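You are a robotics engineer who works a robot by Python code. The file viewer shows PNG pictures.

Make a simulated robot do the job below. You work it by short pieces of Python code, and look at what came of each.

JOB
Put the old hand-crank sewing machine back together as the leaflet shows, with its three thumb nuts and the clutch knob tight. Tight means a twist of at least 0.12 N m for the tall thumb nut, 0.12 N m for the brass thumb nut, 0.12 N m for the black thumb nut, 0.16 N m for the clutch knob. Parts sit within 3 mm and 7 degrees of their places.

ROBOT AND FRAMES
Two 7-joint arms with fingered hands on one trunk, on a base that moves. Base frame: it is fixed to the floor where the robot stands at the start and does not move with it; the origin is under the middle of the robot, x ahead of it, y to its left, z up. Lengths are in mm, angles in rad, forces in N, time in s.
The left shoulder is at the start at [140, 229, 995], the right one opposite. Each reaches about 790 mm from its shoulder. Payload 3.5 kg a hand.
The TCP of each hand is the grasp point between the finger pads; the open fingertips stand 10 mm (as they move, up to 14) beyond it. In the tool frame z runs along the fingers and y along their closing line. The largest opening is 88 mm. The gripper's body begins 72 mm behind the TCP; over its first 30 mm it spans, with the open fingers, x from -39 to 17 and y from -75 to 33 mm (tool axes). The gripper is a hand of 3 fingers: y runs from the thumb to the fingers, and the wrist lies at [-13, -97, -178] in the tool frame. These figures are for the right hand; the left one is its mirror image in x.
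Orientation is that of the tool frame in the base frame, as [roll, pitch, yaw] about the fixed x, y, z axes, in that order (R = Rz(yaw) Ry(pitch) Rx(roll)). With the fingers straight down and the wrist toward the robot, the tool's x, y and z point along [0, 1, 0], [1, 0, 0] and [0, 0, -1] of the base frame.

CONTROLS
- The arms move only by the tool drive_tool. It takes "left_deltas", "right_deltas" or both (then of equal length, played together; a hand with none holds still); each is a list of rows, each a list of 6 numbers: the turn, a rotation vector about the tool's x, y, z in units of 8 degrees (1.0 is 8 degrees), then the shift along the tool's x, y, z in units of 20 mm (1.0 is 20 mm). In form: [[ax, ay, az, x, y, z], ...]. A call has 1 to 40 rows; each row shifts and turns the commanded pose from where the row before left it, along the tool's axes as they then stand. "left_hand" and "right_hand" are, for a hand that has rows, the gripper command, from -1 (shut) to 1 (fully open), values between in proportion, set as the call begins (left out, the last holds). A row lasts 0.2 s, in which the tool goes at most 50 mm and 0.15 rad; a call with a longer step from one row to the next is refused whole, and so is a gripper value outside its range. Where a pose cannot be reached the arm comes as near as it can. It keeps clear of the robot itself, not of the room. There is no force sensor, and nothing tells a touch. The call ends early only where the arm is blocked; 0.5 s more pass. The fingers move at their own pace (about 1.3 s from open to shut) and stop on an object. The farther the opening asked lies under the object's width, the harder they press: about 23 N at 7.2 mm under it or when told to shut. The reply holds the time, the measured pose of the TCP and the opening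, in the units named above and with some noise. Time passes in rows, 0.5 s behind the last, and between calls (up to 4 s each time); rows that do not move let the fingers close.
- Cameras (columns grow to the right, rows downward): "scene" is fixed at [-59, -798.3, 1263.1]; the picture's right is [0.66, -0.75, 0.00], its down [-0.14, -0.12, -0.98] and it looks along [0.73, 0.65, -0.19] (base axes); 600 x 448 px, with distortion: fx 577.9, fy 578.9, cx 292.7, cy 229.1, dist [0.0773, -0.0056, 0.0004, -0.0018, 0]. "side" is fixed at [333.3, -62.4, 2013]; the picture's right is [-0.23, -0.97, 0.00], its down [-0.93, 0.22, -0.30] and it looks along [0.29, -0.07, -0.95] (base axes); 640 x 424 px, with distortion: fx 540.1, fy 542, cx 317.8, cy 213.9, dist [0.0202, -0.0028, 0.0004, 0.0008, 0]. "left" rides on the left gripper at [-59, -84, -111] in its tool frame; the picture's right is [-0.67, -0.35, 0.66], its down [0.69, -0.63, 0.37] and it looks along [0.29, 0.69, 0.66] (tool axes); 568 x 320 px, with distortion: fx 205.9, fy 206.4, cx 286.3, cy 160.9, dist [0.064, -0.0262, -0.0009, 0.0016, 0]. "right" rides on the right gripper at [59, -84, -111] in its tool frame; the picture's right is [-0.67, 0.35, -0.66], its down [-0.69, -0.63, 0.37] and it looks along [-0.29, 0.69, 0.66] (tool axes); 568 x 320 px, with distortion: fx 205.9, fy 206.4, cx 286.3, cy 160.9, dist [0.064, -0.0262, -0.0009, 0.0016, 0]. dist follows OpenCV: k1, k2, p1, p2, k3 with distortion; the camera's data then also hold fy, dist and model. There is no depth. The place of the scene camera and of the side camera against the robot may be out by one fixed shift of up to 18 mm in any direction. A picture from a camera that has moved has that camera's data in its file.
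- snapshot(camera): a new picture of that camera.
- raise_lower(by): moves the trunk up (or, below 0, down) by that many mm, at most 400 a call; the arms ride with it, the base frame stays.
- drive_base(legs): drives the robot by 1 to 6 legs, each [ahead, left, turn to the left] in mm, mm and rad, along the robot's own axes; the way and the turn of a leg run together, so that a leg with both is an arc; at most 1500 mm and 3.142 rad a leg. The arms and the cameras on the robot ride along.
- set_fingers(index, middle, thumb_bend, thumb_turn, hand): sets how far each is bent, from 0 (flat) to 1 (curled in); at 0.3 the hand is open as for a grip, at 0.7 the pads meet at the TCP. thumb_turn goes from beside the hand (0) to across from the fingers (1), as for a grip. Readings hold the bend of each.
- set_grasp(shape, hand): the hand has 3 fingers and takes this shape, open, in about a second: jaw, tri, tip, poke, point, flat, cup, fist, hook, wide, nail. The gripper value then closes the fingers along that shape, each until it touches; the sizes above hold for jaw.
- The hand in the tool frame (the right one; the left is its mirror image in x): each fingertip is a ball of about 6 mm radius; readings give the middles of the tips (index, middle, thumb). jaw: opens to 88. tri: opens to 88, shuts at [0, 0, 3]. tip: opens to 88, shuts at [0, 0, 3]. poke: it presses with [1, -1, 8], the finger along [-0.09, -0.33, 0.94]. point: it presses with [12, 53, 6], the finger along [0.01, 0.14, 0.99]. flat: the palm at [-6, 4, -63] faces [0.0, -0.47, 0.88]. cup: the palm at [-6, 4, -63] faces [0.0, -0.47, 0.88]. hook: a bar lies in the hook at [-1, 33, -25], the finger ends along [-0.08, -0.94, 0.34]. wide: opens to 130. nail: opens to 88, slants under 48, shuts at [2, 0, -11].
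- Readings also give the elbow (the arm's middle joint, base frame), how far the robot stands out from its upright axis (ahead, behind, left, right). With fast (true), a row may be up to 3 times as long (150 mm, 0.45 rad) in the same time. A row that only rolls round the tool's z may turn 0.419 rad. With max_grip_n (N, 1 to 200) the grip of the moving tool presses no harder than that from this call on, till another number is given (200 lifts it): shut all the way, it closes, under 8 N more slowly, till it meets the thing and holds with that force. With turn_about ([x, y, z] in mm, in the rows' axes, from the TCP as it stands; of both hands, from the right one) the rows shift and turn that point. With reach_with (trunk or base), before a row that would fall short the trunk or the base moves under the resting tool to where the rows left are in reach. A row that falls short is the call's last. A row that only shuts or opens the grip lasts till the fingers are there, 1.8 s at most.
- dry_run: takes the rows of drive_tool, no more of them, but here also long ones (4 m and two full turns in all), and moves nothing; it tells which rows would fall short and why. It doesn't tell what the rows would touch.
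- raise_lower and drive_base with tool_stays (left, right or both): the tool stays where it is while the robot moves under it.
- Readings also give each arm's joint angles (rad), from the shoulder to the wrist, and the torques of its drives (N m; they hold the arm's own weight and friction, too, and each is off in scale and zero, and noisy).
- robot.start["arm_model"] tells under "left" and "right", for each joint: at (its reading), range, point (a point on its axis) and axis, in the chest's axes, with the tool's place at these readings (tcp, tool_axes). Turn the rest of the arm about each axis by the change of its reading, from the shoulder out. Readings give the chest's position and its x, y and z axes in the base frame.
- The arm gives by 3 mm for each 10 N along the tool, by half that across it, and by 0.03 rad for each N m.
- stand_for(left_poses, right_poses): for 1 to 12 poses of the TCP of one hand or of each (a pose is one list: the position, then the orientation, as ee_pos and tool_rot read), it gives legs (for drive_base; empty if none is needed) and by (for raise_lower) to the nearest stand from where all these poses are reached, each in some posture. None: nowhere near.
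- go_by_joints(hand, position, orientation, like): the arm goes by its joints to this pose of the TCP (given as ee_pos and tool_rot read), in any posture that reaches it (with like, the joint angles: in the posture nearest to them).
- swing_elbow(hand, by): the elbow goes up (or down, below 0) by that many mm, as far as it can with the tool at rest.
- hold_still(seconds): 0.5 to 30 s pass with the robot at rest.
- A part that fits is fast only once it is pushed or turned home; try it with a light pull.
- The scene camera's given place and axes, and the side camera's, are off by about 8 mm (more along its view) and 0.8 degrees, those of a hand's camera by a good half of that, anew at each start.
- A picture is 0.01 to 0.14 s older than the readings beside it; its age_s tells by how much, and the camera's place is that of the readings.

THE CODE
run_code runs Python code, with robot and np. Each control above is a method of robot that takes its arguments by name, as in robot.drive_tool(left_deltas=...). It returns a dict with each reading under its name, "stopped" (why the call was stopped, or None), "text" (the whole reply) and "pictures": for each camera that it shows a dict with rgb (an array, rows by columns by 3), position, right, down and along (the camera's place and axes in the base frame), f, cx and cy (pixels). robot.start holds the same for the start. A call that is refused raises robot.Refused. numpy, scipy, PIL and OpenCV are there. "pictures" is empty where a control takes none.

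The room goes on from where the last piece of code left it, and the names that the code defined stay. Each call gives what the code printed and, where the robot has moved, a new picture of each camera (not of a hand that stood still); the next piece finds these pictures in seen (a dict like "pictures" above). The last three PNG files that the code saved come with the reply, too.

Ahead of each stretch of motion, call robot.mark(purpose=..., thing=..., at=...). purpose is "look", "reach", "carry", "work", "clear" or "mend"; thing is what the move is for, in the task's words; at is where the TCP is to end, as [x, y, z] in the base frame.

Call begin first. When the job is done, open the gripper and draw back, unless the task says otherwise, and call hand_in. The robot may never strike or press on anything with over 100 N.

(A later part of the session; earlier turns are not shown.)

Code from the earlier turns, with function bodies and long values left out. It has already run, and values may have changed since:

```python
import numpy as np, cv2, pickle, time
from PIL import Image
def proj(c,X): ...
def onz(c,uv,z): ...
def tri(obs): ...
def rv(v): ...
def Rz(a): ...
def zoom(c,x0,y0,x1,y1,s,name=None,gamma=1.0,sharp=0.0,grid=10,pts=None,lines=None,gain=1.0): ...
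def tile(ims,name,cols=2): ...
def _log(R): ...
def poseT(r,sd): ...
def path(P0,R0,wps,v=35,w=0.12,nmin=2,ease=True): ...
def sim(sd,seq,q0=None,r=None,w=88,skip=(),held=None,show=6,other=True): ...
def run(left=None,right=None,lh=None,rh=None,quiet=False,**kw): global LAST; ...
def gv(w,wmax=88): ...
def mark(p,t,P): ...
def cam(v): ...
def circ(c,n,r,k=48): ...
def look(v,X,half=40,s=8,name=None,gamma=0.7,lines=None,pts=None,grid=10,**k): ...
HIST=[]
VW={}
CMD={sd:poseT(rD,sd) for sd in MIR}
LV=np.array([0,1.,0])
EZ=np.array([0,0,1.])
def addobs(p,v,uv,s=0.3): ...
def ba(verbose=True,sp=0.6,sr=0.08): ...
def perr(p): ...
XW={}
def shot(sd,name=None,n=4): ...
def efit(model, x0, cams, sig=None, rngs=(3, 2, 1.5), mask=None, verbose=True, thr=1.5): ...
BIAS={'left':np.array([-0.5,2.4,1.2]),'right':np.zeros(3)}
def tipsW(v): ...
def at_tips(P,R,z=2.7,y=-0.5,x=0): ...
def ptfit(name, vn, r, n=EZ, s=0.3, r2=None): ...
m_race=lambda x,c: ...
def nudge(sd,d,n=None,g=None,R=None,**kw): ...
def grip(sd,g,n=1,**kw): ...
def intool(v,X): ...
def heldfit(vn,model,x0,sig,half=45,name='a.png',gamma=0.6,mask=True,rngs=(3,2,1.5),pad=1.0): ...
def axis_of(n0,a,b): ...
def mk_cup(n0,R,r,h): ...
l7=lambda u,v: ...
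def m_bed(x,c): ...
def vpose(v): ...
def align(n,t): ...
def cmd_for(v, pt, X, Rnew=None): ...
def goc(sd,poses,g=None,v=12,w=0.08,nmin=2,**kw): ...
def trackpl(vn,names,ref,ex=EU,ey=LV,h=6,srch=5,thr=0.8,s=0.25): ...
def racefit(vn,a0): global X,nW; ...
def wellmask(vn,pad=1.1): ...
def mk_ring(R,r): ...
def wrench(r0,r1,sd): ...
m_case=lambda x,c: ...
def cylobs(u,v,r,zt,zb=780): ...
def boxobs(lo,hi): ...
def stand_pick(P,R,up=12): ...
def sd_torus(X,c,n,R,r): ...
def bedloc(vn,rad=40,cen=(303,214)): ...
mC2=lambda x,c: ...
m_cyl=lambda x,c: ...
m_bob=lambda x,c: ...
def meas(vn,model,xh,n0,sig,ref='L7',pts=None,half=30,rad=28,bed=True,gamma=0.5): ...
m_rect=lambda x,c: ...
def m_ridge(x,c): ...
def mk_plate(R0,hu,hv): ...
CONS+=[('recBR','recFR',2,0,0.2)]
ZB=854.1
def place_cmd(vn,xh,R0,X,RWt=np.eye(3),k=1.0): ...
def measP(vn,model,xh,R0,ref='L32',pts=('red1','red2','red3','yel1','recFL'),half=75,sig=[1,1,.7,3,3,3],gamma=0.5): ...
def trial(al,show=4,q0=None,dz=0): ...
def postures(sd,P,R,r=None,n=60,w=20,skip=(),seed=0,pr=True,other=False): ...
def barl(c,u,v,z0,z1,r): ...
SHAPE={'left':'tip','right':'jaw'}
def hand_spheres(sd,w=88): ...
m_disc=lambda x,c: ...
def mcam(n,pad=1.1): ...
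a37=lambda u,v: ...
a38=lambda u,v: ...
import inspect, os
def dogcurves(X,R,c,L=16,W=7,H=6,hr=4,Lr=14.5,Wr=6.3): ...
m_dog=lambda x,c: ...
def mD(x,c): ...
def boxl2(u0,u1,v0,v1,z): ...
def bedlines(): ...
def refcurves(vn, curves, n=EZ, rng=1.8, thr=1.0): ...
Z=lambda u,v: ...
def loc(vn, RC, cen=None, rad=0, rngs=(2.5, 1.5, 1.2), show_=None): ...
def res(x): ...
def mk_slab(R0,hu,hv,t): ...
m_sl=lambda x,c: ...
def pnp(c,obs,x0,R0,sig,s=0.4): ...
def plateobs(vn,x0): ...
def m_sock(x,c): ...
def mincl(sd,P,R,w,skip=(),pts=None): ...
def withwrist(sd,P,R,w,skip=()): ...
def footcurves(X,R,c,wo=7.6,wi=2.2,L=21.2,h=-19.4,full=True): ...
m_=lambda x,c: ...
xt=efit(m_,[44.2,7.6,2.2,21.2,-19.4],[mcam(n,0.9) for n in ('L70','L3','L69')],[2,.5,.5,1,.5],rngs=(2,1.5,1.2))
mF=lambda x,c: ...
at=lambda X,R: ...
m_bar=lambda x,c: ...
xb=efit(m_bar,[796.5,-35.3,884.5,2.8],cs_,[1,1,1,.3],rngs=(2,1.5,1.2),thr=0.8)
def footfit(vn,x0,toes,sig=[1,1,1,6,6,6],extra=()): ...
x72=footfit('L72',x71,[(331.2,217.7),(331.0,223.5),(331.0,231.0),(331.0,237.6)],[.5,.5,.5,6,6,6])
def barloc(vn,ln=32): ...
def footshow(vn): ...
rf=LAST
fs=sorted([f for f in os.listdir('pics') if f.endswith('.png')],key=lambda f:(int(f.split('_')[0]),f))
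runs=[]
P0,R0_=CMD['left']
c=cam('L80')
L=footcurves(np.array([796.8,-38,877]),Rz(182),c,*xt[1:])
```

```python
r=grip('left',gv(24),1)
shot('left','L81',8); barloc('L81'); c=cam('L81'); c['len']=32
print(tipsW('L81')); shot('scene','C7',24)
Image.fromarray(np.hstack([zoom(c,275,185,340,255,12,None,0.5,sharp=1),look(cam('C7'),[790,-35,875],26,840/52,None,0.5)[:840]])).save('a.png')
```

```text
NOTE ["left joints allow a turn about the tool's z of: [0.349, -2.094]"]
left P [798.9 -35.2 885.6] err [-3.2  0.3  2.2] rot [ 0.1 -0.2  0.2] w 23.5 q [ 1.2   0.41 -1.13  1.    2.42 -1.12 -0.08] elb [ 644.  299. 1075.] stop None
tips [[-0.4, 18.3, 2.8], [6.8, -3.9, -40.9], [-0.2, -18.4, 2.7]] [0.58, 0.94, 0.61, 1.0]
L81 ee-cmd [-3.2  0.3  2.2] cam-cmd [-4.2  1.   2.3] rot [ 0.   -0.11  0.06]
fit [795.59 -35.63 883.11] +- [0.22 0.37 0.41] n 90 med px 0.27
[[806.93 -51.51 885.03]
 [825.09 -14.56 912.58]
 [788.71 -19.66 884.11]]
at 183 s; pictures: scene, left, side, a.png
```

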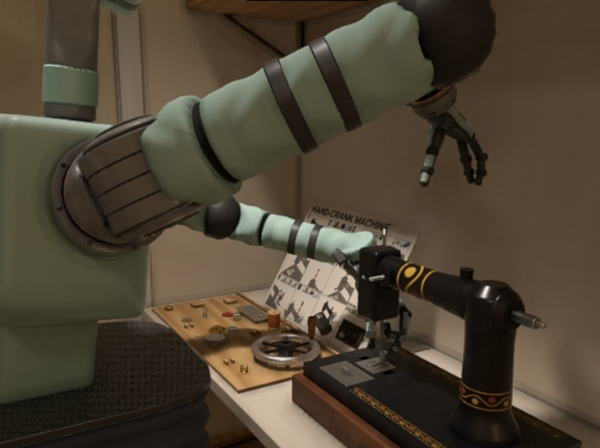

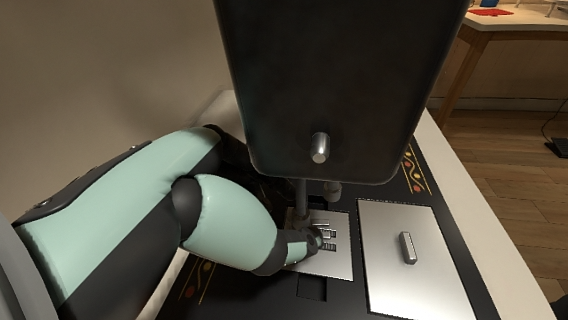

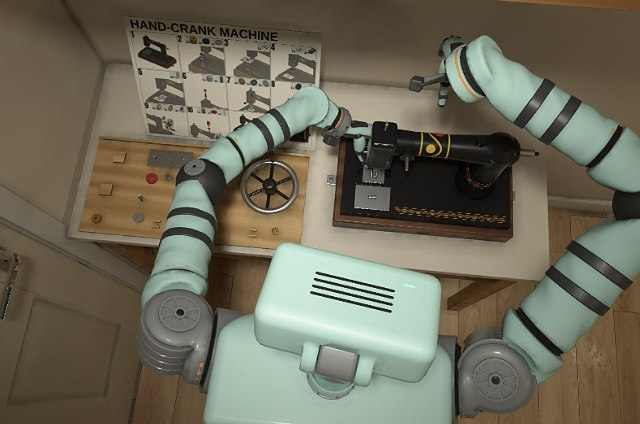

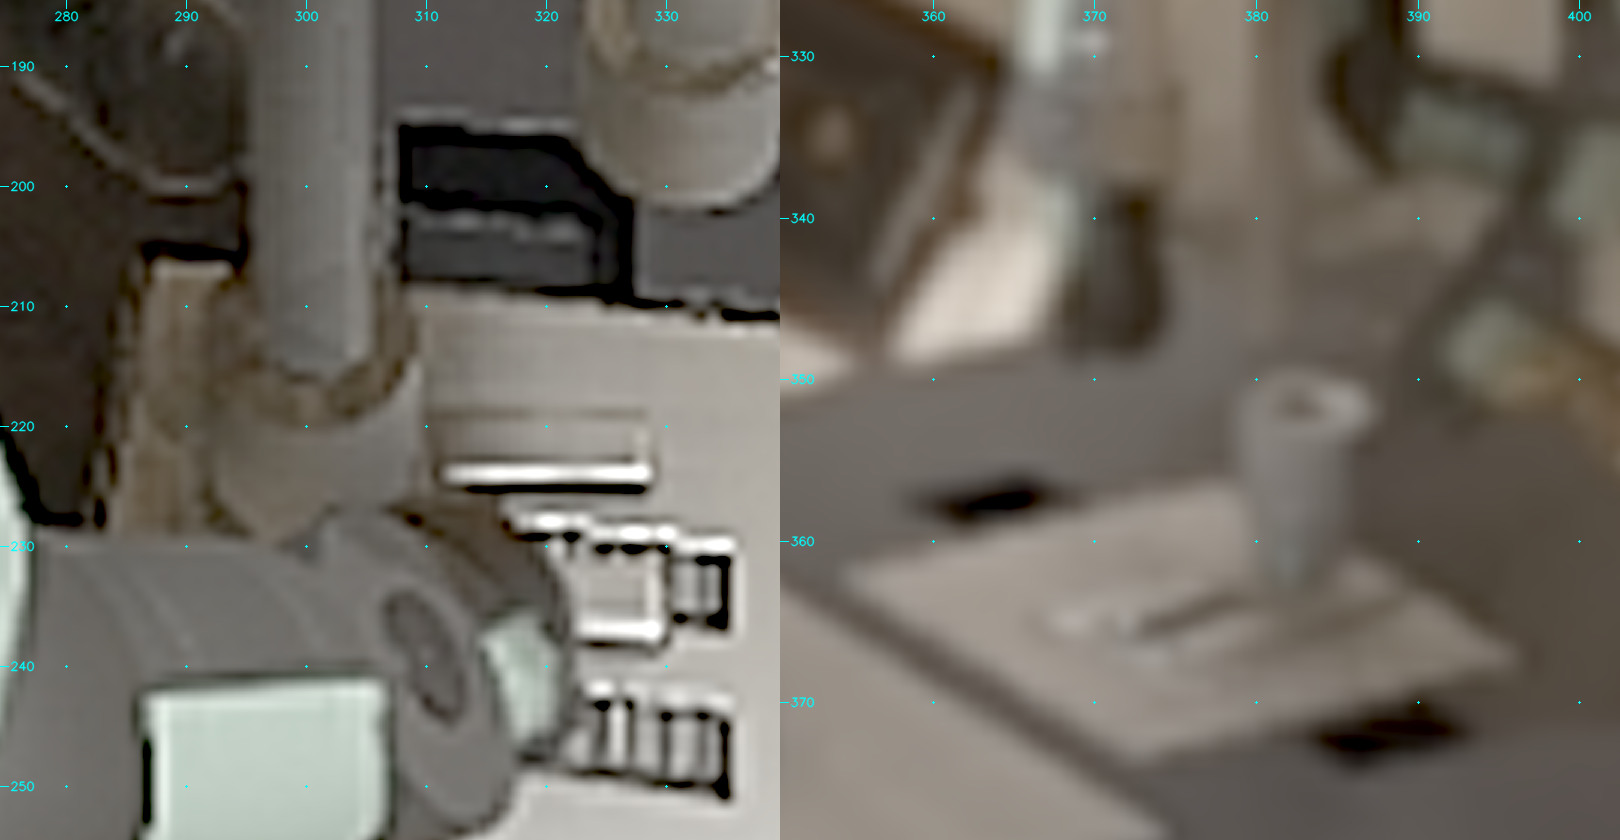

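```python
c=cam('L81'); Xs,e=tri([(c,(300.0,211.3)),(cam('C7'),(382.9,351.6))]); print(Xs,e)
obs=[((0,0,0),(300.0,211.3))]*2+[((21.28,b,-19.79),t) for b,t in zip((7.68,2.63,-2.63,-7.68),[(328.6,218.8),(328.8,224.3),(329.6,231.5),(330.0,237.8)])]+[((9.5,2.63,-19.79),(311.5,224.0))]
xw=pnp(c,obs,[Xs[0],Xs[1],876.5,0,0,0],Rz(180),[1,1,.4,6,3,10])
RW=rv(np.radians(xw[3:]))@Rz(180); print(RW[:,2],xw[:3]-10.5*RW[:,2],xw[:3]+RW@[0,7.7,-22],xw[:3]+RW@[0,-7.7,-22])
L=footcurves(xw[:3],RW,c,*xt[1:]); c7=cam('C7')
Image.fromarray(np.hstack([zoom(c,275,185,340,255,12,None,0.5,lines=[proj(c,l) for l in L]),look(c7,[790,-35,875],26,840/52,None,0.5,footcurves(xw[:3],RW,c7,*xt[1:]))[:840]])).save('a.png')
```

```text
[797.86 -40.56 877.74] [[0.6, 0.6], [0.3, -0.1]]
pnp [798.42 -41.57 876.72   0.49   1.44   4.  ] +- [0.2  0.39 0.47 1.26 0.71 1.17] rms px 0.56
[ 0.03 -0.01  1.  ] [798.15 -41.49 866.22] [798.4  -49.09 854.65] [797.32 -33.72 854.8 ]
at 183 s; pictures: a.png
```

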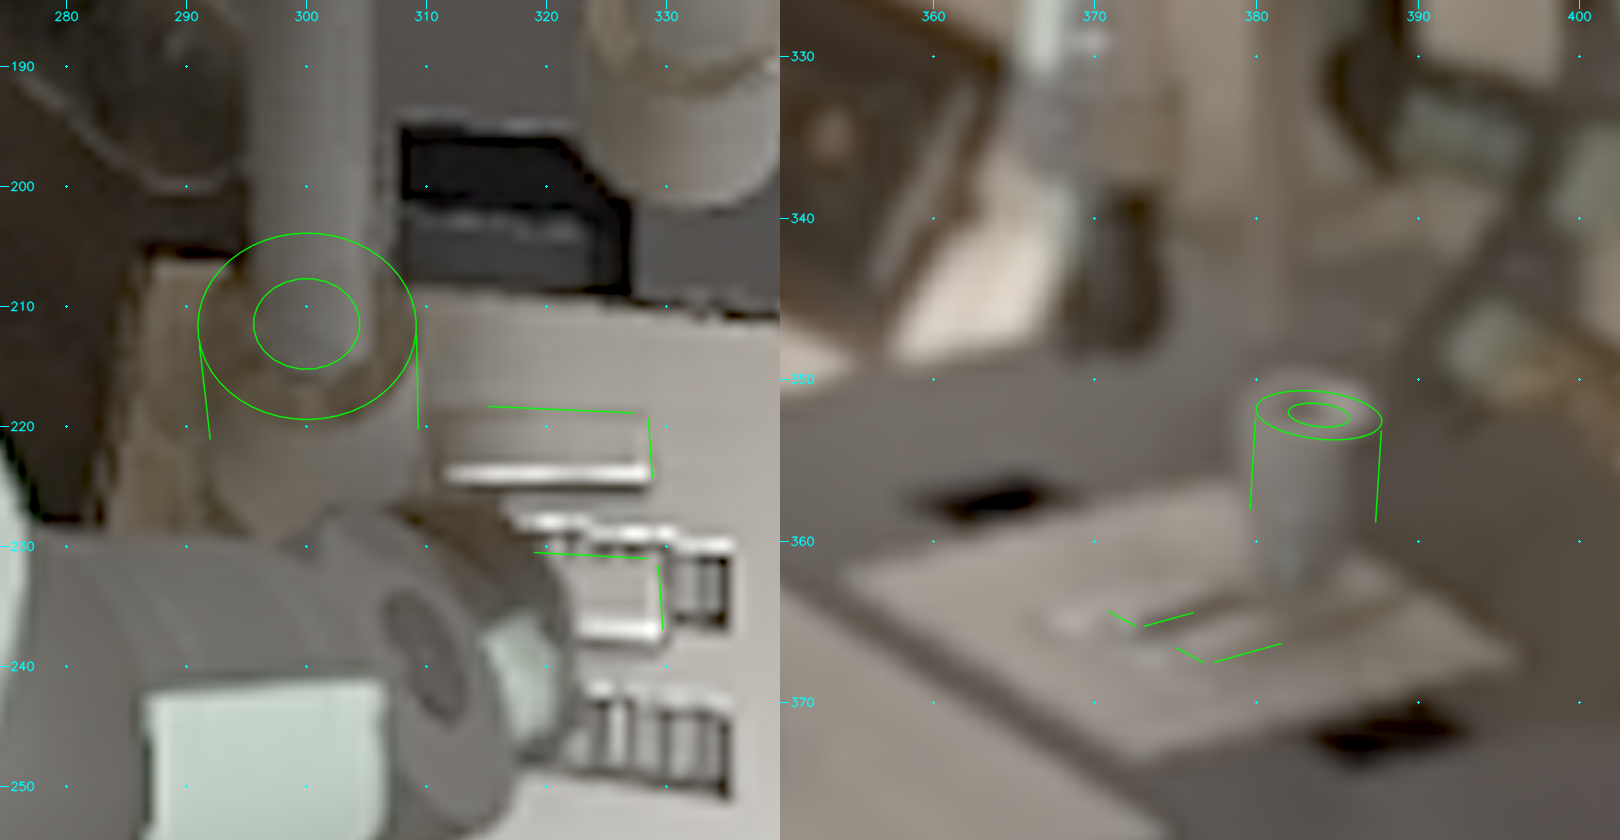

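```python
PINC=np.array([-0.75,-1.2,2.5])
P,R=vpose('L81'); Rn=Rz(3)@R
Rn=align(Rn@[-1.9,18.8,0.9],(Rn@[-1.9,18.8,0.9])*[1,1,0])@Rn
print(np.degrees(_log(Rn@R.T)))
pc=cmd_for('L81',PINC,[798.2,-41.2,866.0],Rn); b=P-CMD['left'][0]
P0,R0_=CMD['left']
s_=path(P0,R0_,[(P0+(pc[0]-P0)*[0.9,0.9,0.35],pc[1]),pc],v=7,nmin=4)
sim('left',[(p+b,R_) for p,R_ in s_],w=24)
r=run(left=s_)
shot('left','L82',8); barloc('L82'); c=cam('L82'); print(tipsW('L82'),wrench(rf,r,'left')); P,R=vpose('L82'); print(P+R@PINC)
zoom(c,275,175,340,250,12,'a.png',0.5,sharp=0.7,lines=[proj(c,l) for l in footcurves(xw[:3],RW,c,*xt[1:])]);
```

```text
[2.79 1.33 3.  ]
left 5 rows ikerr 0.1 q [ 1.21  0.35 -1.16  0.91  2.4  -1.1  -0.05] elbow [ 642.  282. 1069.] | tips/bed 5@4, fingers/head 6@1, fingers/bed 8@4, fingers/pbar 8@1, fingers/bars 11@1, palm/head 12@0
NOTE ["left joints allow a turn about the tool's z of: [0.349, -1.92]"]
left P [801.4 -40.8 866.6] err [-1.9  1.2  2.3] rot [-0.2 -0.1  0.1] w 23.4 q [ 1.2   0.37 -1.17  0.96  2.37 -1.08 -0.03] elb [ 643.  290. 1071.] stop None
L82 ee-cmd [-1.9  1.2  2.3] cam-cmd [-1.9  2.   2.6] rot [-0.14 -0.2   0.15]
fit [797.33 -34.01 882.57] +- [0.11 0.24 0.22] n 86 med px 0.15
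[[809.01 -58.17 865.79]
 [824.69 -22.29 894.2 ]
 [789.1  -27.36 866.72]] [0.06 0.55 0.61]
[798.28 -41.91 866.77]
at 184 s; pictures: scene, left, side, a.png
```

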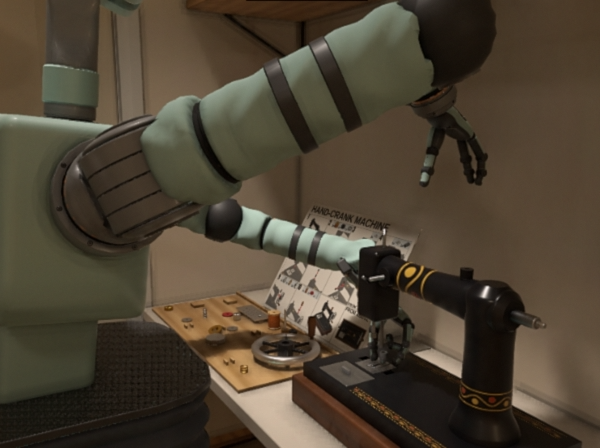

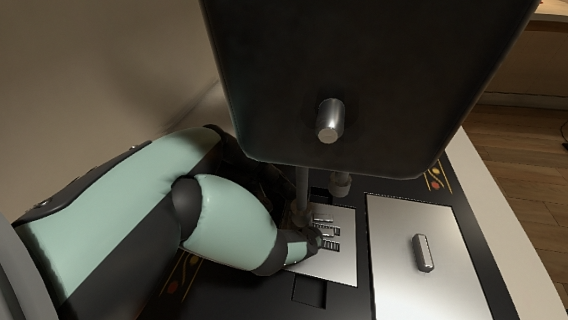

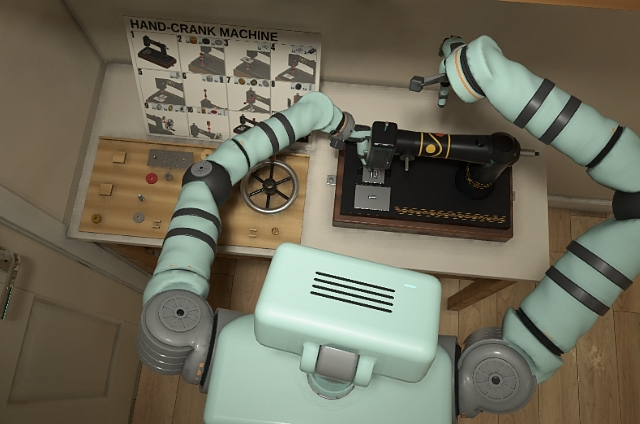

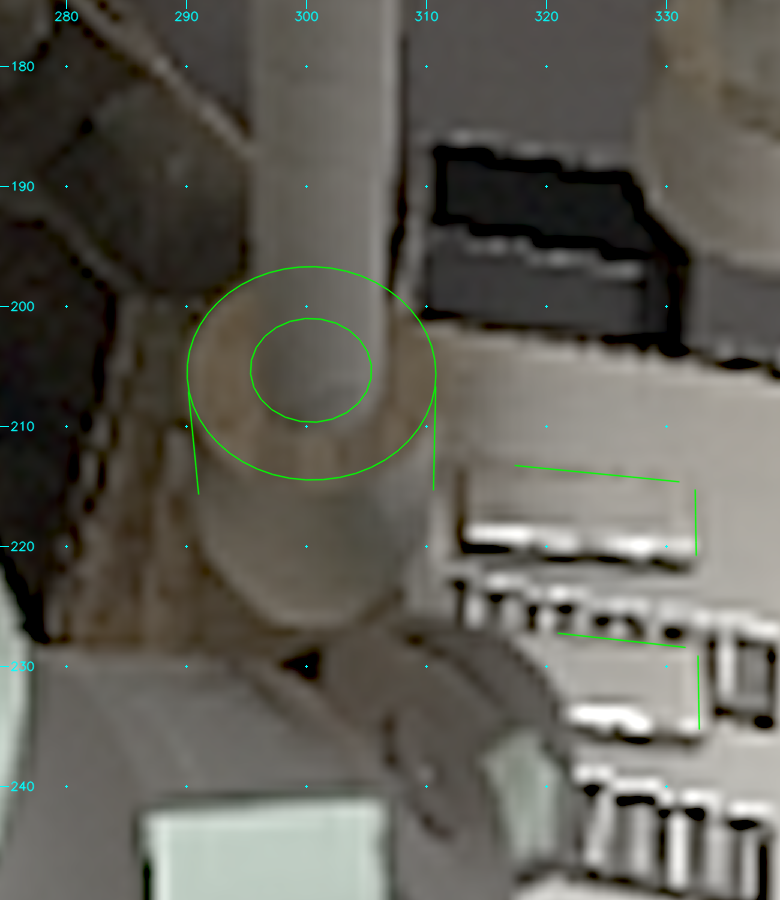

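```python
P0,R0_=CMD['left']
r=run(left=[(P0+[0,0.2,-0.9],R0_)]*5,lh=-1,max_grip_n=200); print(r['left_fingertips'],wrench(rf,r,'left'))
shot('left','L83',8); barloc('L83'); c=cam('L83'); print(tipsW('L83'))
zoom(c,275,175,340,250,12,'a.png',0.5,sharp=0.7);
```

```text
NOTE ["left joints allow a turn about the tool's z of: [0.349, -1.92]"]
left P [801.5 -42.4 866.5] err [-1.7 -0.6  3.1] rot [-0.2 -0.1  0.1] w 6.1 q [ 1.2   0.37 -1.17  0.96  2.37 -1.08 -0.03] elb [ 639.  291. 1070.] stop None
[[-0.6, 8.6, 2.7], [7.5, -3.2, -48.0], [0.6, -8.9, 2.2]] [0.22 0.4  0.17]
L83 ee-cmd [-1.7 -0.6  3.1] cam-cmd [-3.  -0.1  2.7] rot [-0.14  0.    0.12]
fit [797.22 -34.67 884.92] +- [0.09 0.27 0.27] n 81 med px 0.18
[[803.23 -51.19 863.4 ]
 [830.32 -20.52 896.58]
 [794.68 -35.86 863.49]]
at 186 s; pictures: scene, left, side, a.png
```

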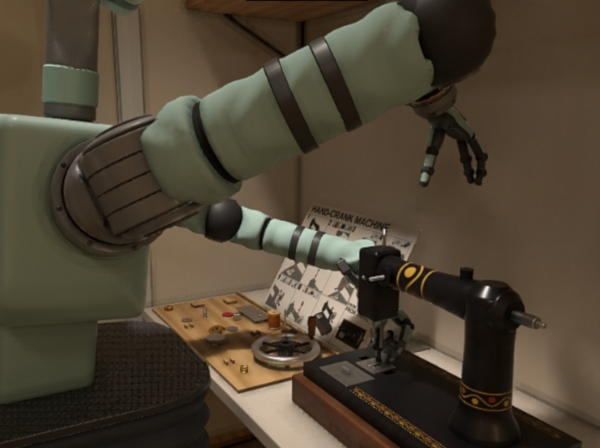

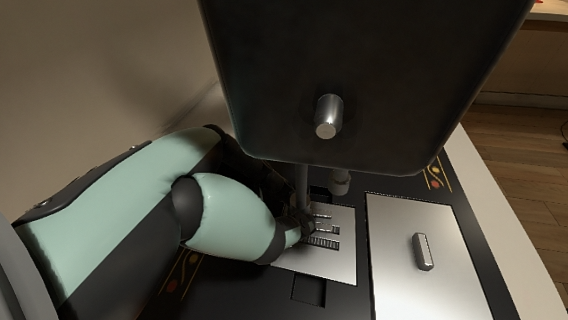

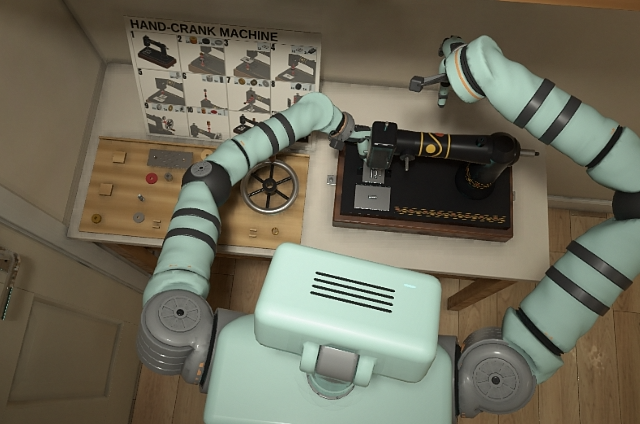

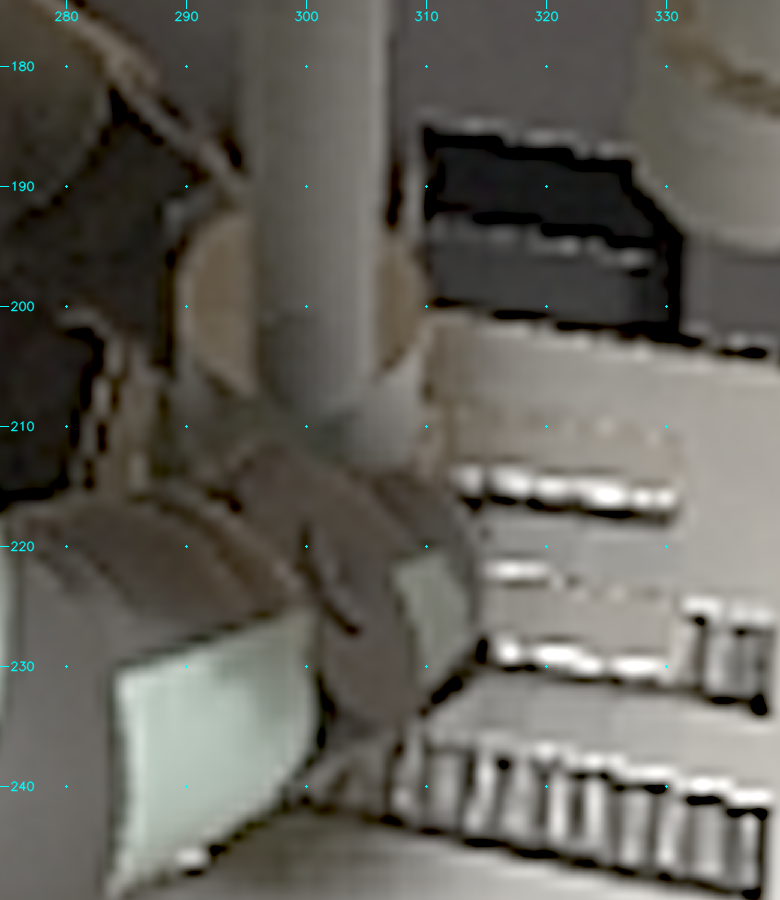

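```python
c=cam('L72')
NP={'spBR':(368.8,191.3),'spBL2':(376.0,297.0),'spFR':(442.6,205.0),'npFR2':(359.6,202.3),'npFL2':(360.8,267.0),'slFL2':(333.5,283.0),'slFR2':(339.2,185.5)}
for k,uv in NP.items(): addobs(k,'L72',np.array(uv),0.3); XW[k]=onz(c,np.array(uv),ZB); CONS.append((k,'recBL',2,0.0,0.15))
V=['L73','L74','L75','L76','L77','L79','L80','L81','L82','L83']
for v in V: trackpl(v,list(NP)+['red1','yel1'],'L72',h=5,thr=0.85)
Xp,e=tri([(cam('L72'),(366,128.7)),(cam('L73'),(319.5,129)),(cam('L77'),(313.8,188.3)),(cam('L83'),(325.5,131.5))]); print(Xp,e)
XW['fpin']=Xp
x=efit(lambda x,c:[circ(x[:3],LV,x[3],32)],[*Xp,1.7],[cam('L72')],[.3,.3,.3,.5],rngs=(3,2,1.5)); rp=x[3]
for v in ['L72']+V:
    c=cam(v); x=efit(lambda x,c:[(circ(x[:3],LV,rp,32),-1)],Xp,[c],[2,.05,2],rngs=(5,3,1.5),verbose=False); addobs('fpin',v,proj(c,x),0.3)
ba(False); perr('fpin'); print({v:VW[v]['dP'].round(1).tolist() for v in ['L72']+V})
tile([look(v,XW['fpin'],14,12,None,0.6,[circ(XW['fpin'],LV,rp)]) for v in ['L72']+V],'a.png',4)
```

```text
L73 tracked ['spBR', 'spFR', 'npFR2', 'npFL2', 'slFL2', 'slFR2', 'red1', 'yel1']
L74 tracked ['spFR', 'npFR2', 'npFL2', 'slFL2', 'red1', 'yel1']
L75 tracked ['spBR', 'spFR', 'npFR2', 'npFL2', 'slFL2', 'slFR2', 'red1', 'yel1']
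L76 tracked ['spBR', 'spFR', 'npFR2', 'npFL2', 'slFL2', 'yel1']
L77 tracked ['spFR', 'npFR2', 'npFL2', 'red1', 'yel1']
L79 tracked ['spBR', 'spFR', 'npFR2', 'npFL2', 'slFL2', 'red1', 'yel1']
L80 tracked ['spBR', 'spFR', 'npFR2', 'npFL2', 'slFL2', 'slFR2', 'red1', 'yel1']
L81 tracked ['spBR', 'spFR', 'npFR2', 'npFL2', 'slFL2', 'slFR2', 'red1', 'yel1']
L82 tracked ['spBR', 'spFR', 'npFR2', 'npFL2', 'slFR2', 'red1', 'yel1']
L83 tracked ['spBR', 'spFR', 'npFR2', 'npFL2', 'slFR2', 'red1', 'yel1']
[787.11  -1.79 963.74] [[-2.2, -0.0], [-1.5, 0.0], [2.5, 1.8], [0.8, -3.4]]
fit [786.79  -1.69 963.69   1.81] +- [0.08 0.25 0.17 0.05] n 33 med px 0.10
fpin [786.7  -1.  963.9] +- [0.2 0.6 0.5] {'L72': [-0.0, 0.0], 'L73': [-0.1, -0.0], 'L74': [0.1, -0.0], 'L75': [-0.1, 0.0], 'L76': [0.0, 0.1], 'L77': [-0.0, 0.0], 'L79': [-0.0, 0.0], 'L80': [0.1, -0.1], 'L81': [0.1, -0.1], 'L82': [-0.1, 0.0], 'L83': [0.1, 0.0]}
{'L72': [-0.4, 0.0, -0.5], 'L73': [-0.5, -0.6, -0.1], 'L74': [0.3, -0.2, -0.1], 'L75': [-0.1, 0.6, 0.2], 'L76': [0.5, 0.2, -0.4], 'L77': [0.6, -0.7, -0.2], 'L79': [-0.3, 0.2, 0.4], 'L80': [0.8, 0.2, 0.3], 'L81': [0.8, 0.3, 0.3], 'L82': [-0.8, -1.0, 0.9], 'L83': [-0.8, 0.8, 0.2]}
at 186 s; pictures: a.png
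```

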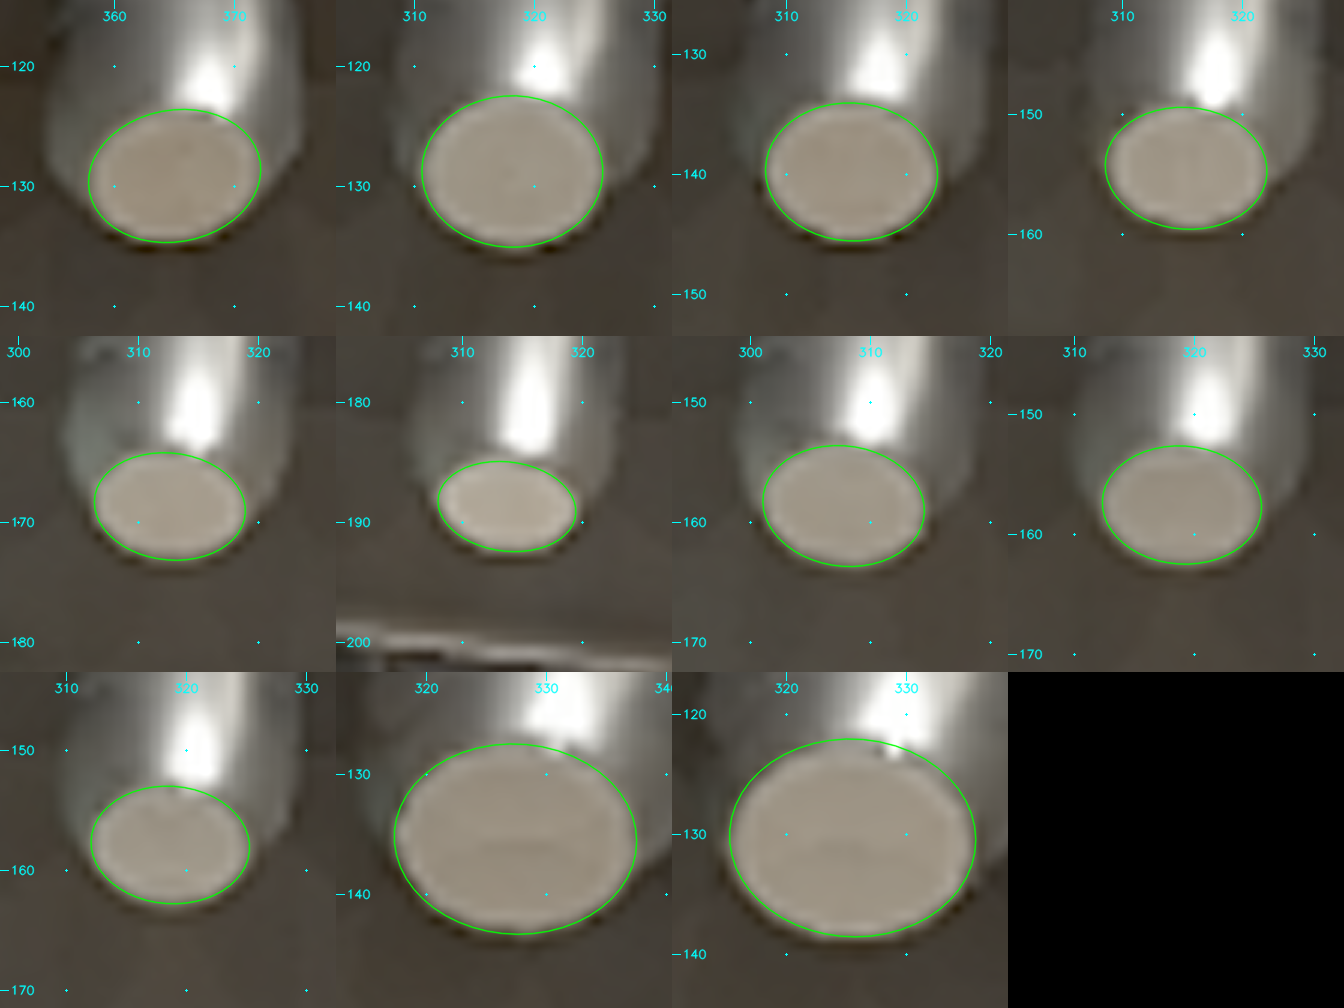

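```python
cs_=[]
for n,l in [('L72',32),('L73',32),('L80',25),('L81',25),('L82',32),('L83',32),('L68',14)]:
    c=mcam(n,0.9); c['len']=l; cs_.append(c)
xb=efit(m_bar,xb,cs_,[1,1,1,.3],rngs=(2,1.5,1.2),thr=0.8); BAR=xb[:3].copy()
for v in ['L73','L74','L75','L76']: P,R=vpose(v); print(v,P+R@x72[:3],P)
def reg(v):
    shot('left',v,8); trackpl(v,list(NP)+['red1','yel1'],'L72',h=5,thr=0.85)
    c=cam(v); x=efit(lambda x,c:[(circ(x[:3],LV,rp,32),-1)],XW['fpin'],[c],[2,.05,2],rngs=(6,3,1.5),verbose=False); addobs('fpin',v,proj(c,x),0.3); ba(False); print(v,VW[v]['dP'])
c=mcam('L83',0.8)
m=lambda x,c:[circ(x[:3],EZ,6.48,48)[k] for k in (slice(0,49),)]
mk=c['mask']; cv2.fillPoly(mk,[np.array([[294,150],[308,150],[307,212],[295,212]],np.int32)],1)
xc=efit(m,[798.3,-43.5,877],[c],[2,2,.3],rngs=(3,2,1.5)); uv=proj(c,xc); print(uv)
obs=[((0,0,0),uv)]*3+[((21.28,b,-19.79),t) for b,t in zip((7.68,2.63,-2.63,-7.68),[(331.3,211.0),(331.3,216.6),(331.5,224.3),(331.3,230.8)])]+[((9.5,2.63,-19.79),(312.3,214.5))]
xw=pnp(c,obs,[*xc[:2],876.8,0,0,2],Rz(180),[1,1,.3,6,4,10],0.3); RW=rv(np.radians(xw[3:]))@Rz(180); print(RW[:,2],(tipsW('L83')-xw[:3])@RW)
zoom(c,275,175,340,250,12,'a.png',0.5,lines=[proj(c,l) for l in footcurves(xw[:3],RW,c,*xt[1:])]);
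```

```text
fit [796.63 -35.38 884.15   2.96] +- [0.06 0.18 0.28 0.05] n 204 med px 0.08
L73 [796.74 -36.1  880.74] [798.7  -35.25 875.96]
L74 [796.11 -35.98 884.07] [798.06 -35.12 879.29]
L75 [796.35 -35.94 889.02] [798.31 -35.08 884.24]
L76 [795.62 -35.87 894.45] [797.57 -35.01 889.67]
fit [798.68 -44.18 877.01] +- [0.18 0.48 0.3 ] n 11 med px 0.13
[299.49 199.35]
pnp [798.7  -44.29 876.85   1.76   1.24   3.08] +- [0.11 0.23 0.3  1.03 0.43 0.82] rms px 0.46
[ 0.02 -0.03  1.  ] [[ -4.1    6.02 -11.92]
 [-32.07 -24.19  20.94]
 [  3.62  -9.73 -12.49]]
at 186 s; pictures: a.png
```

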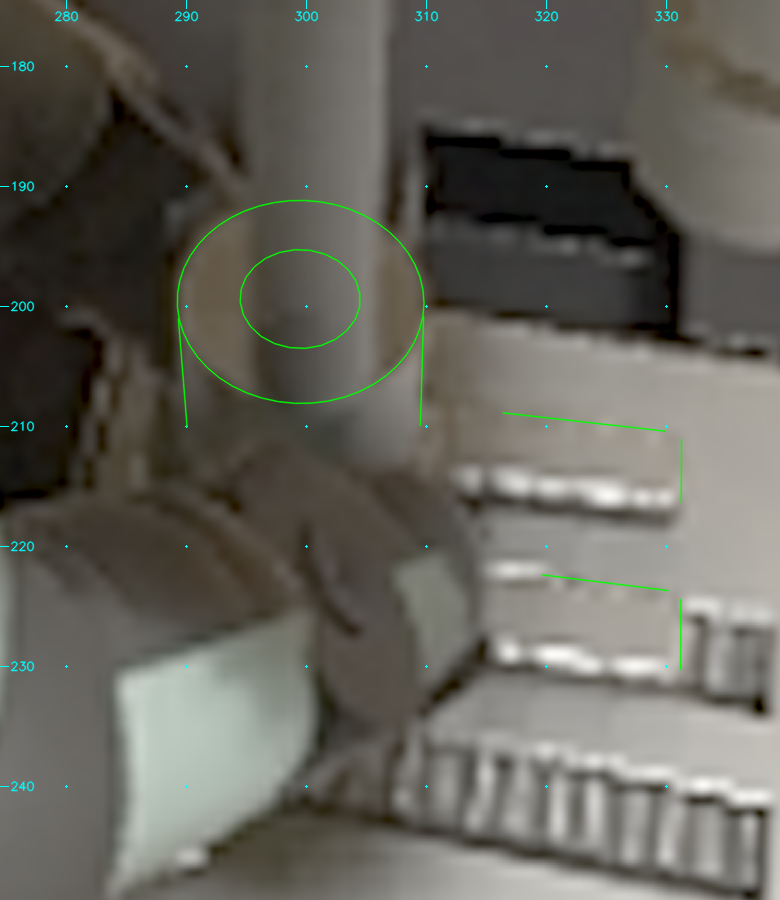

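```python
mark('carry','presser foot',[799,-35,872])
P,R=vpose('L83'); Xw=xw[:3]+[-0.05,0.3,0.5]
xh=np.r_[R.T@(Xw-P),0,0,0]; R0f=R.T@RW
pc=place_cmd('L83',xh,R0f,[BAR[0],BAR[1],881.6],Rz(180)); P0,R0_=CMD['left']
s_=path(P0,R0_,[(P0+(pc[0]-P0)*[0.15,0.15,0.6],rv(0.3*_log(pc[1]@R0_.T))@R0_),pc],v=4,w=0.04,nmin=4)
r=run(left=s_); reg('L84'); print(wrench(rf,r,'left')); footshow('L84')
shot('scene','C8',24); c8=cam('C8'); c8['len']=55; P,R=vpose('L84')
Image.fromarray(np.hstack([look(c8,[795,-35,882],16,25,None,0.6,sharp=1),look(c8,[795,-35,882],16,25,None,0.6,footcurves(P+R@xh[:3],R@R0f,c8,*xt[1:])+[(l,(255,0,0)) for l in m_bar(xb,c8)])])).save('b.png')
```

```text
NOTE ["left joints allow a turn about the tool's z of: [0.349, -1.92]"]
left P [799.1 -34.3 870.8] err [-2.5 -0.7  3.1] rot [-0.  -0.   0.1] w 6.2 q [ 1.18  0.38 -1.13  0.94  2.41 -1.14 -0.09] elb [ 641.  295. 1068.] stop None
L84 ee-cmd [-2.5 -0.7  3.1] cam-cmd [-2.7 -0.   1.7] rot [-0.02  0.08  0.05]
L84 tracked ['spBR', 'spBL2', 'spFR', 'npFR2', 'npFL2', 'slFL2', 'slFR2', 'red1', 'yel1']
L84 [0.12 0.62 0.53]
[0.2  0.89 0.21]
socket [797.39 -35.62 881.44]
at 187 s; pictures: scene, left, side, a.png, b.png
```

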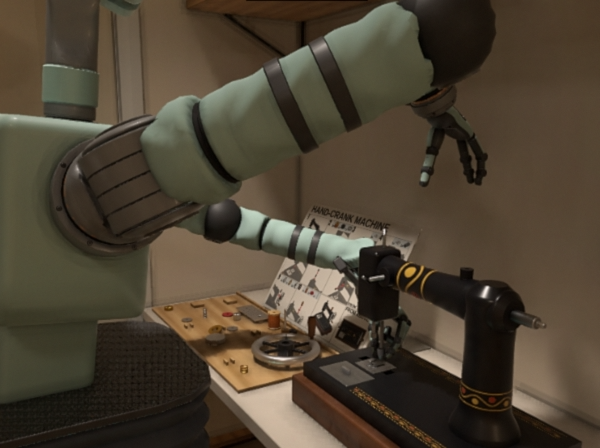

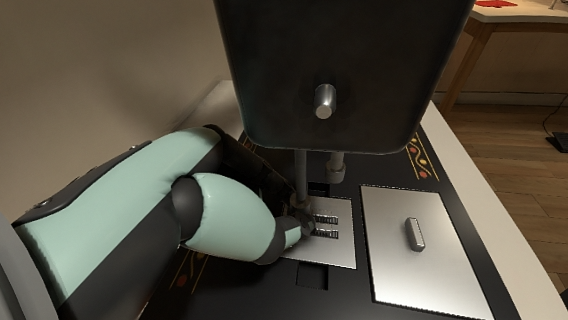

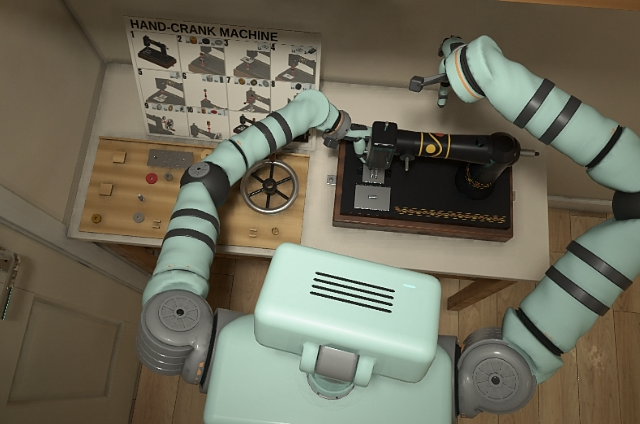

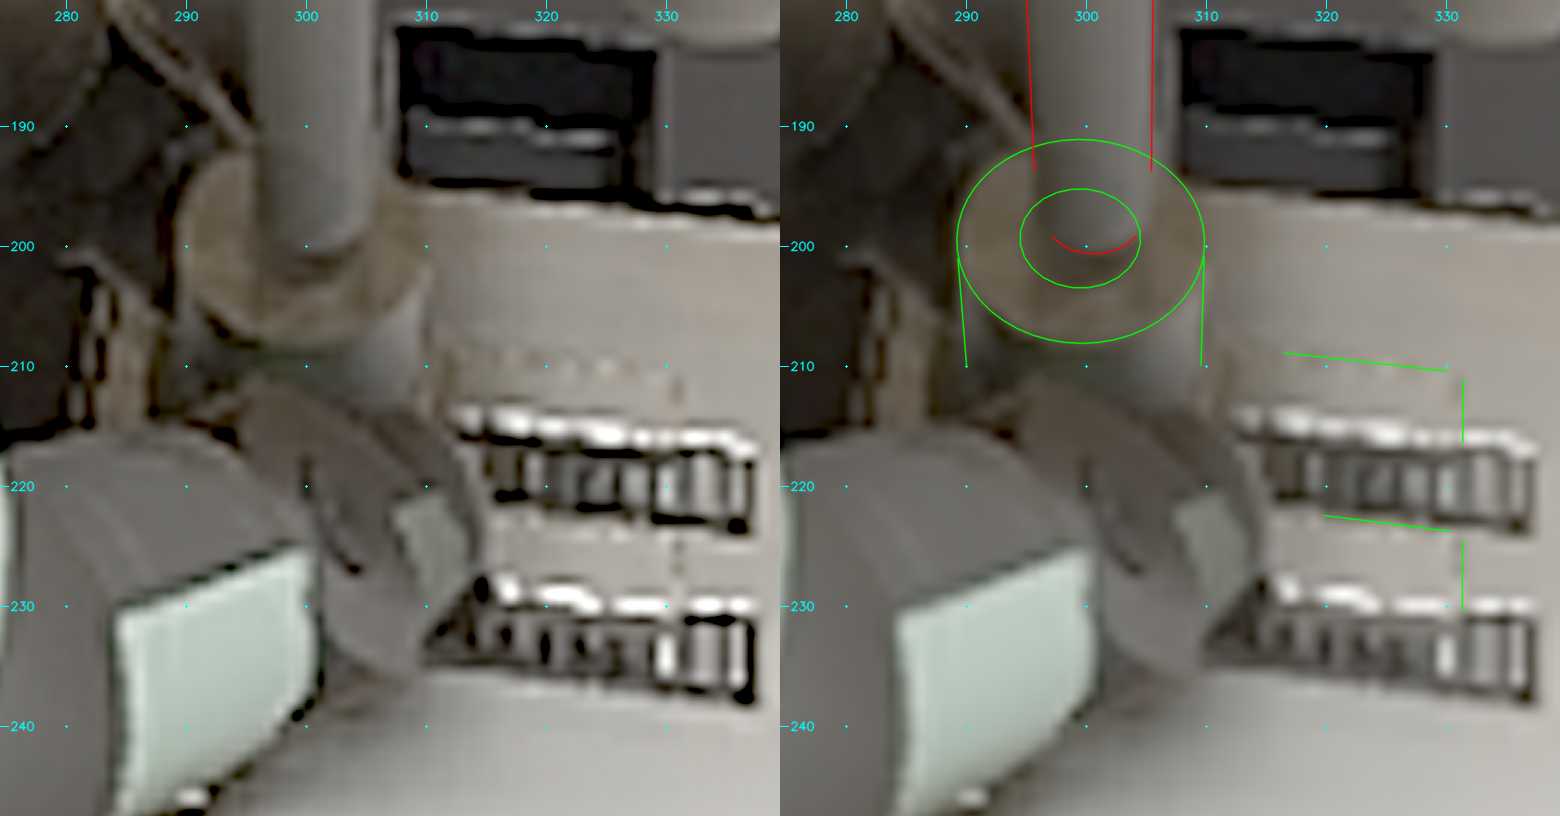

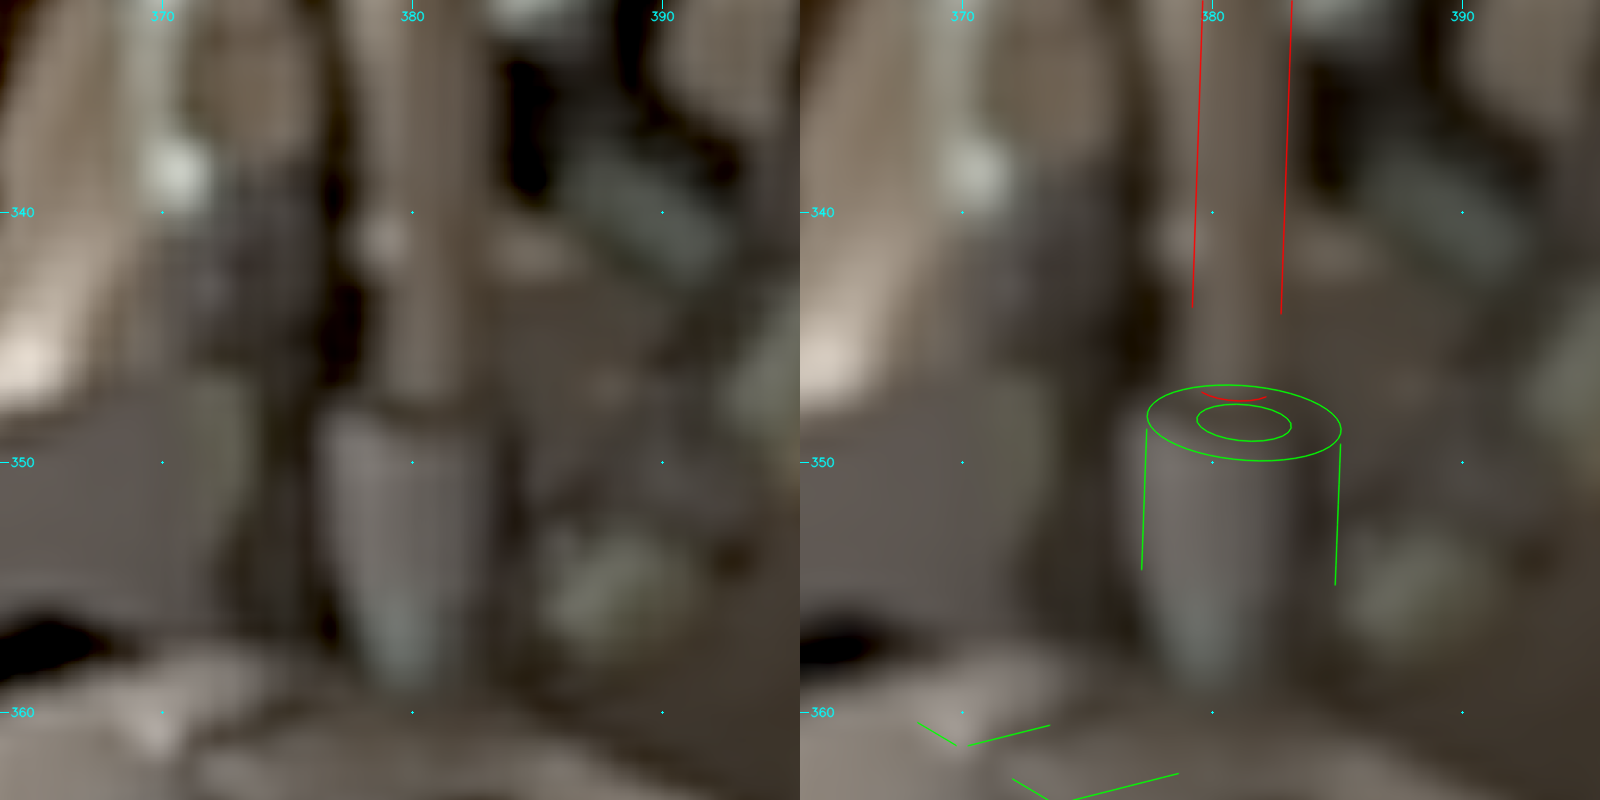

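```python
import inspect,time
import os
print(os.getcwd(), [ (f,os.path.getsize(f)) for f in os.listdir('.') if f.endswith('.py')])
import re
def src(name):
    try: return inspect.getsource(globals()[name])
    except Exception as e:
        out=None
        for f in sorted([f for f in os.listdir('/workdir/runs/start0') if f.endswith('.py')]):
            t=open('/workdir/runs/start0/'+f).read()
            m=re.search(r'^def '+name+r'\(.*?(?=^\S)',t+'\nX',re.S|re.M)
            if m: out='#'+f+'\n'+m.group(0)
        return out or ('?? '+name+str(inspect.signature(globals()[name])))
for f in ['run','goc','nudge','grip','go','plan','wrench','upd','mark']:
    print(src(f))
print(CMD['left'], BIAS, SHAPE)
```

```text
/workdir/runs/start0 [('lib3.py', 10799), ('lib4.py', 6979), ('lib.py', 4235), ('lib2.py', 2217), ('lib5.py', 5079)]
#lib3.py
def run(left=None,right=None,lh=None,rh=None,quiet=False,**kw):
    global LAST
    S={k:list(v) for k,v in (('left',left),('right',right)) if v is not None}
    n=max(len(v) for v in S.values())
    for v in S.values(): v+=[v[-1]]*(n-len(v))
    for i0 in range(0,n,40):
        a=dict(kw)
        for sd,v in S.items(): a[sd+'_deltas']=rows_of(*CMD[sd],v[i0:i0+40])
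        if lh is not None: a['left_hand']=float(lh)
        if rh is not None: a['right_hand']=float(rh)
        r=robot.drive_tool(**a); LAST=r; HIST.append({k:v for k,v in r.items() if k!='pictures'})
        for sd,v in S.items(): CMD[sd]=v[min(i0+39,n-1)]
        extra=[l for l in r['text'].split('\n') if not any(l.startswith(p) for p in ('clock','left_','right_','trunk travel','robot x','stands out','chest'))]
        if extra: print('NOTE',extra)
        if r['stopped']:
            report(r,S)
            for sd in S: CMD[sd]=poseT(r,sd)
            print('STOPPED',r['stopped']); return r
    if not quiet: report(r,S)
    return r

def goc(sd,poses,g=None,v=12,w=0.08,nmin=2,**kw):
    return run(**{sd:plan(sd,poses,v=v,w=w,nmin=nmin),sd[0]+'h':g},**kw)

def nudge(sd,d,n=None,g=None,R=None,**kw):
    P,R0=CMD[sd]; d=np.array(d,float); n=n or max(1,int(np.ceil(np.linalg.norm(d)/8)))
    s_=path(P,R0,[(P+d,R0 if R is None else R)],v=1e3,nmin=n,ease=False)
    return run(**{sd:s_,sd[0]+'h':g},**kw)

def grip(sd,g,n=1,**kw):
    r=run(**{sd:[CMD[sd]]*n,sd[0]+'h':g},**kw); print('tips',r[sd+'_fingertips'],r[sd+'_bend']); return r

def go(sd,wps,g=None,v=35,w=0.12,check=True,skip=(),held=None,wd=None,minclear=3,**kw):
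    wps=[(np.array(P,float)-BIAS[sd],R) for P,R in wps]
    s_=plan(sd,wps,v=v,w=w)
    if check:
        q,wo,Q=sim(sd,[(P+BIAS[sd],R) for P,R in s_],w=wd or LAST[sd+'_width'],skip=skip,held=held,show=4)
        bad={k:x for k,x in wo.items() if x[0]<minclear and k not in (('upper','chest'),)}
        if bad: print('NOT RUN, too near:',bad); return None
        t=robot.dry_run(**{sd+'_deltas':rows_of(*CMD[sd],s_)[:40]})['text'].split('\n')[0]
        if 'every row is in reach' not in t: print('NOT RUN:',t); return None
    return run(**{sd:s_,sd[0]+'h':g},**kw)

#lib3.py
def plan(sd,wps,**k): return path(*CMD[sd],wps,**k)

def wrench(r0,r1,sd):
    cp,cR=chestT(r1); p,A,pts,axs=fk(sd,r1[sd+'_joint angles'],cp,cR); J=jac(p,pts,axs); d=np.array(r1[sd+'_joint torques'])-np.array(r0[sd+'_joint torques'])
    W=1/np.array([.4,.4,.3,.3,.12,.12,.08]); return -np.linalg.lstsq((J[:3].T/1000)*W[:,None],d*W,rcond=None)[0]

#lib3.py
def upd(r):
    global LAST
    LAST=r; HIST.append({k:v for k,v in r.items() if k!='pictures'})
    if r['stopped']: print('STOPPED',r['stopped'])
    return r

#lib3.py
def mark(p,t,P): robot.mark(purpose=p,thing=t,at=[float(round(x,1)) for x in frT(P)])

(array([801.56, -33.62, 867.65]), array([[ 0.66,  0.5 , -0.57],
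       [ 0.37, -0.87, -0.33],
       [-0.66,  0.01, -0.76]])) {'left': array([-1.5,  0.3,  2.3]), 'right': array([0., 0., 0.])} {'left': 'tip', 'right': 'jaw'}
at 187 s; pictures: none, as the robot has not moved
```

```python
reg('L85'); footshow('L85'); print(BAR)
P,R=vpose('L85'); print(P, np.degrees(_log(R@R0f)))
for i in range(-45,0): 
    h=HIST[i]; P_,R_=poseT(h,'left'); print(i,h.get('clock',h.get('time')),P_.round(1),h['left_width'])
```

```text
L85 ee-cmd [-2.5 -0.7  3.1] cam-cmd [-2.7 -0.   1.7] rot [-0.02  0.08  0.05]
L85 tracked ['spBR', 'spBL2', 'spFR', 'npFR2', 'npFL2', 'slFL2', 'slFR2', 'red1', 'yel1']
L85 [0.11 0.55 0.46]
socket [797.38 -35.68 881.37]
[796.63 -35.38 884.15]
[799.11 -33.42 870.53] [  0.09  -0.27 179.97]
-45 122.5 [711.8 597.2 811.4] 63.8
-44 123.5 [711.8 595.1 800.6] 63.8
-43 124.8 [709.7 592.9 798.7] 45.0
-42 131.8 [782.8 -40.1 867. ] 42.9
-41 132.9 [784.7 -36.7 859.3] 42.9
-40 134.0 [783.7 -36.9 855.5] 31.4
-39 135.3 [784.  -35.3 855. ] 29.0
-38 136.2 [785.4 -35.6 858.9] 32.3
-37 137.5 [784.9 -35.7 859. ] 38.0
-36 139.0 [788.2 -30.1 860.4] 34.8
-35 139.9 [791.  -30.7 860.7] 37.8
-34 141.1 [792.3 -28.5 862.3] 41.3
-33 142.2 [789.4 -35.3 862.1] 46.0
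-32 143.5 [791.3 -35.2 861.9] 55.0
-31 145.1 [786.5 -38.3 864.8] 60.5
-30 146.0 [785.8 -39.1 866.5] 63.3
-29 147.2 [784.  -40.  865.6] 64.5
-28 148.4 [784.2 -40.8 867.9] 54.7
-27 149.5 [769.7 -40.  875.4] 50.9
-26 150.4 [769.6 -40.1 875.4] 82.4
-25 151.6 [781.3 -39.2 867.2] 63.3
-24 152.7 [784.8 -40.8 864.3] 54.1
-23 153.9 [785.1 -44.  862. ] 45.7
-22 155.0 [785.  -37.9 863. ] 40.4
-21 156.6 [732.6  -2.4 894.8] 51.1
-20 161.2 [699.1 323.6 824.2] 26.9
-19 162.2 [697.9 323.8 804.7] 26.9
-18 164.2 [698.1 324.  804.7] 9.9
-17 170.3 [807.9 -25.4 879.6] 10.2
-16 171.5 [799.3 -35.5 876. ] 10.2
-15 172.6 [797.4 -34.6 880.2] 10.0
-14 173.3 [798.3 -35.7 884.4] 10.0
-13 174.0 [798.5 -34.3 887.9] 8.8
-12 174.6 [797.5 -35.5 889.9] 8.2
-11 175.3 [797.8 -35.7 892.1] 8.2
-10 176.2 [798.8 -35.3 899.1] 8.0
-9 177.7 [798.8 -36.3 896.8] 23.7
-8 178.5 [798.1 -34.8 886.4] 24.7
-7 180.8 [796.9 -36.8 885.7] 2.3
-6 181.4 [796.8 -36.9 885.3] 2.1
-5 182.2 [798.9 -35.4 885.3] 9.1
-4 182.9 [798.9 -35.2 885.6] 23.5
-3 184.2 [801.4 -40.8 866.6] 23.4
-2 186.4 [801.5 -42.4 866.5] 6.1
-1 187.5 [799.1 -34.3 870.8] 6.2
at 187 s; pictures: a.png
```

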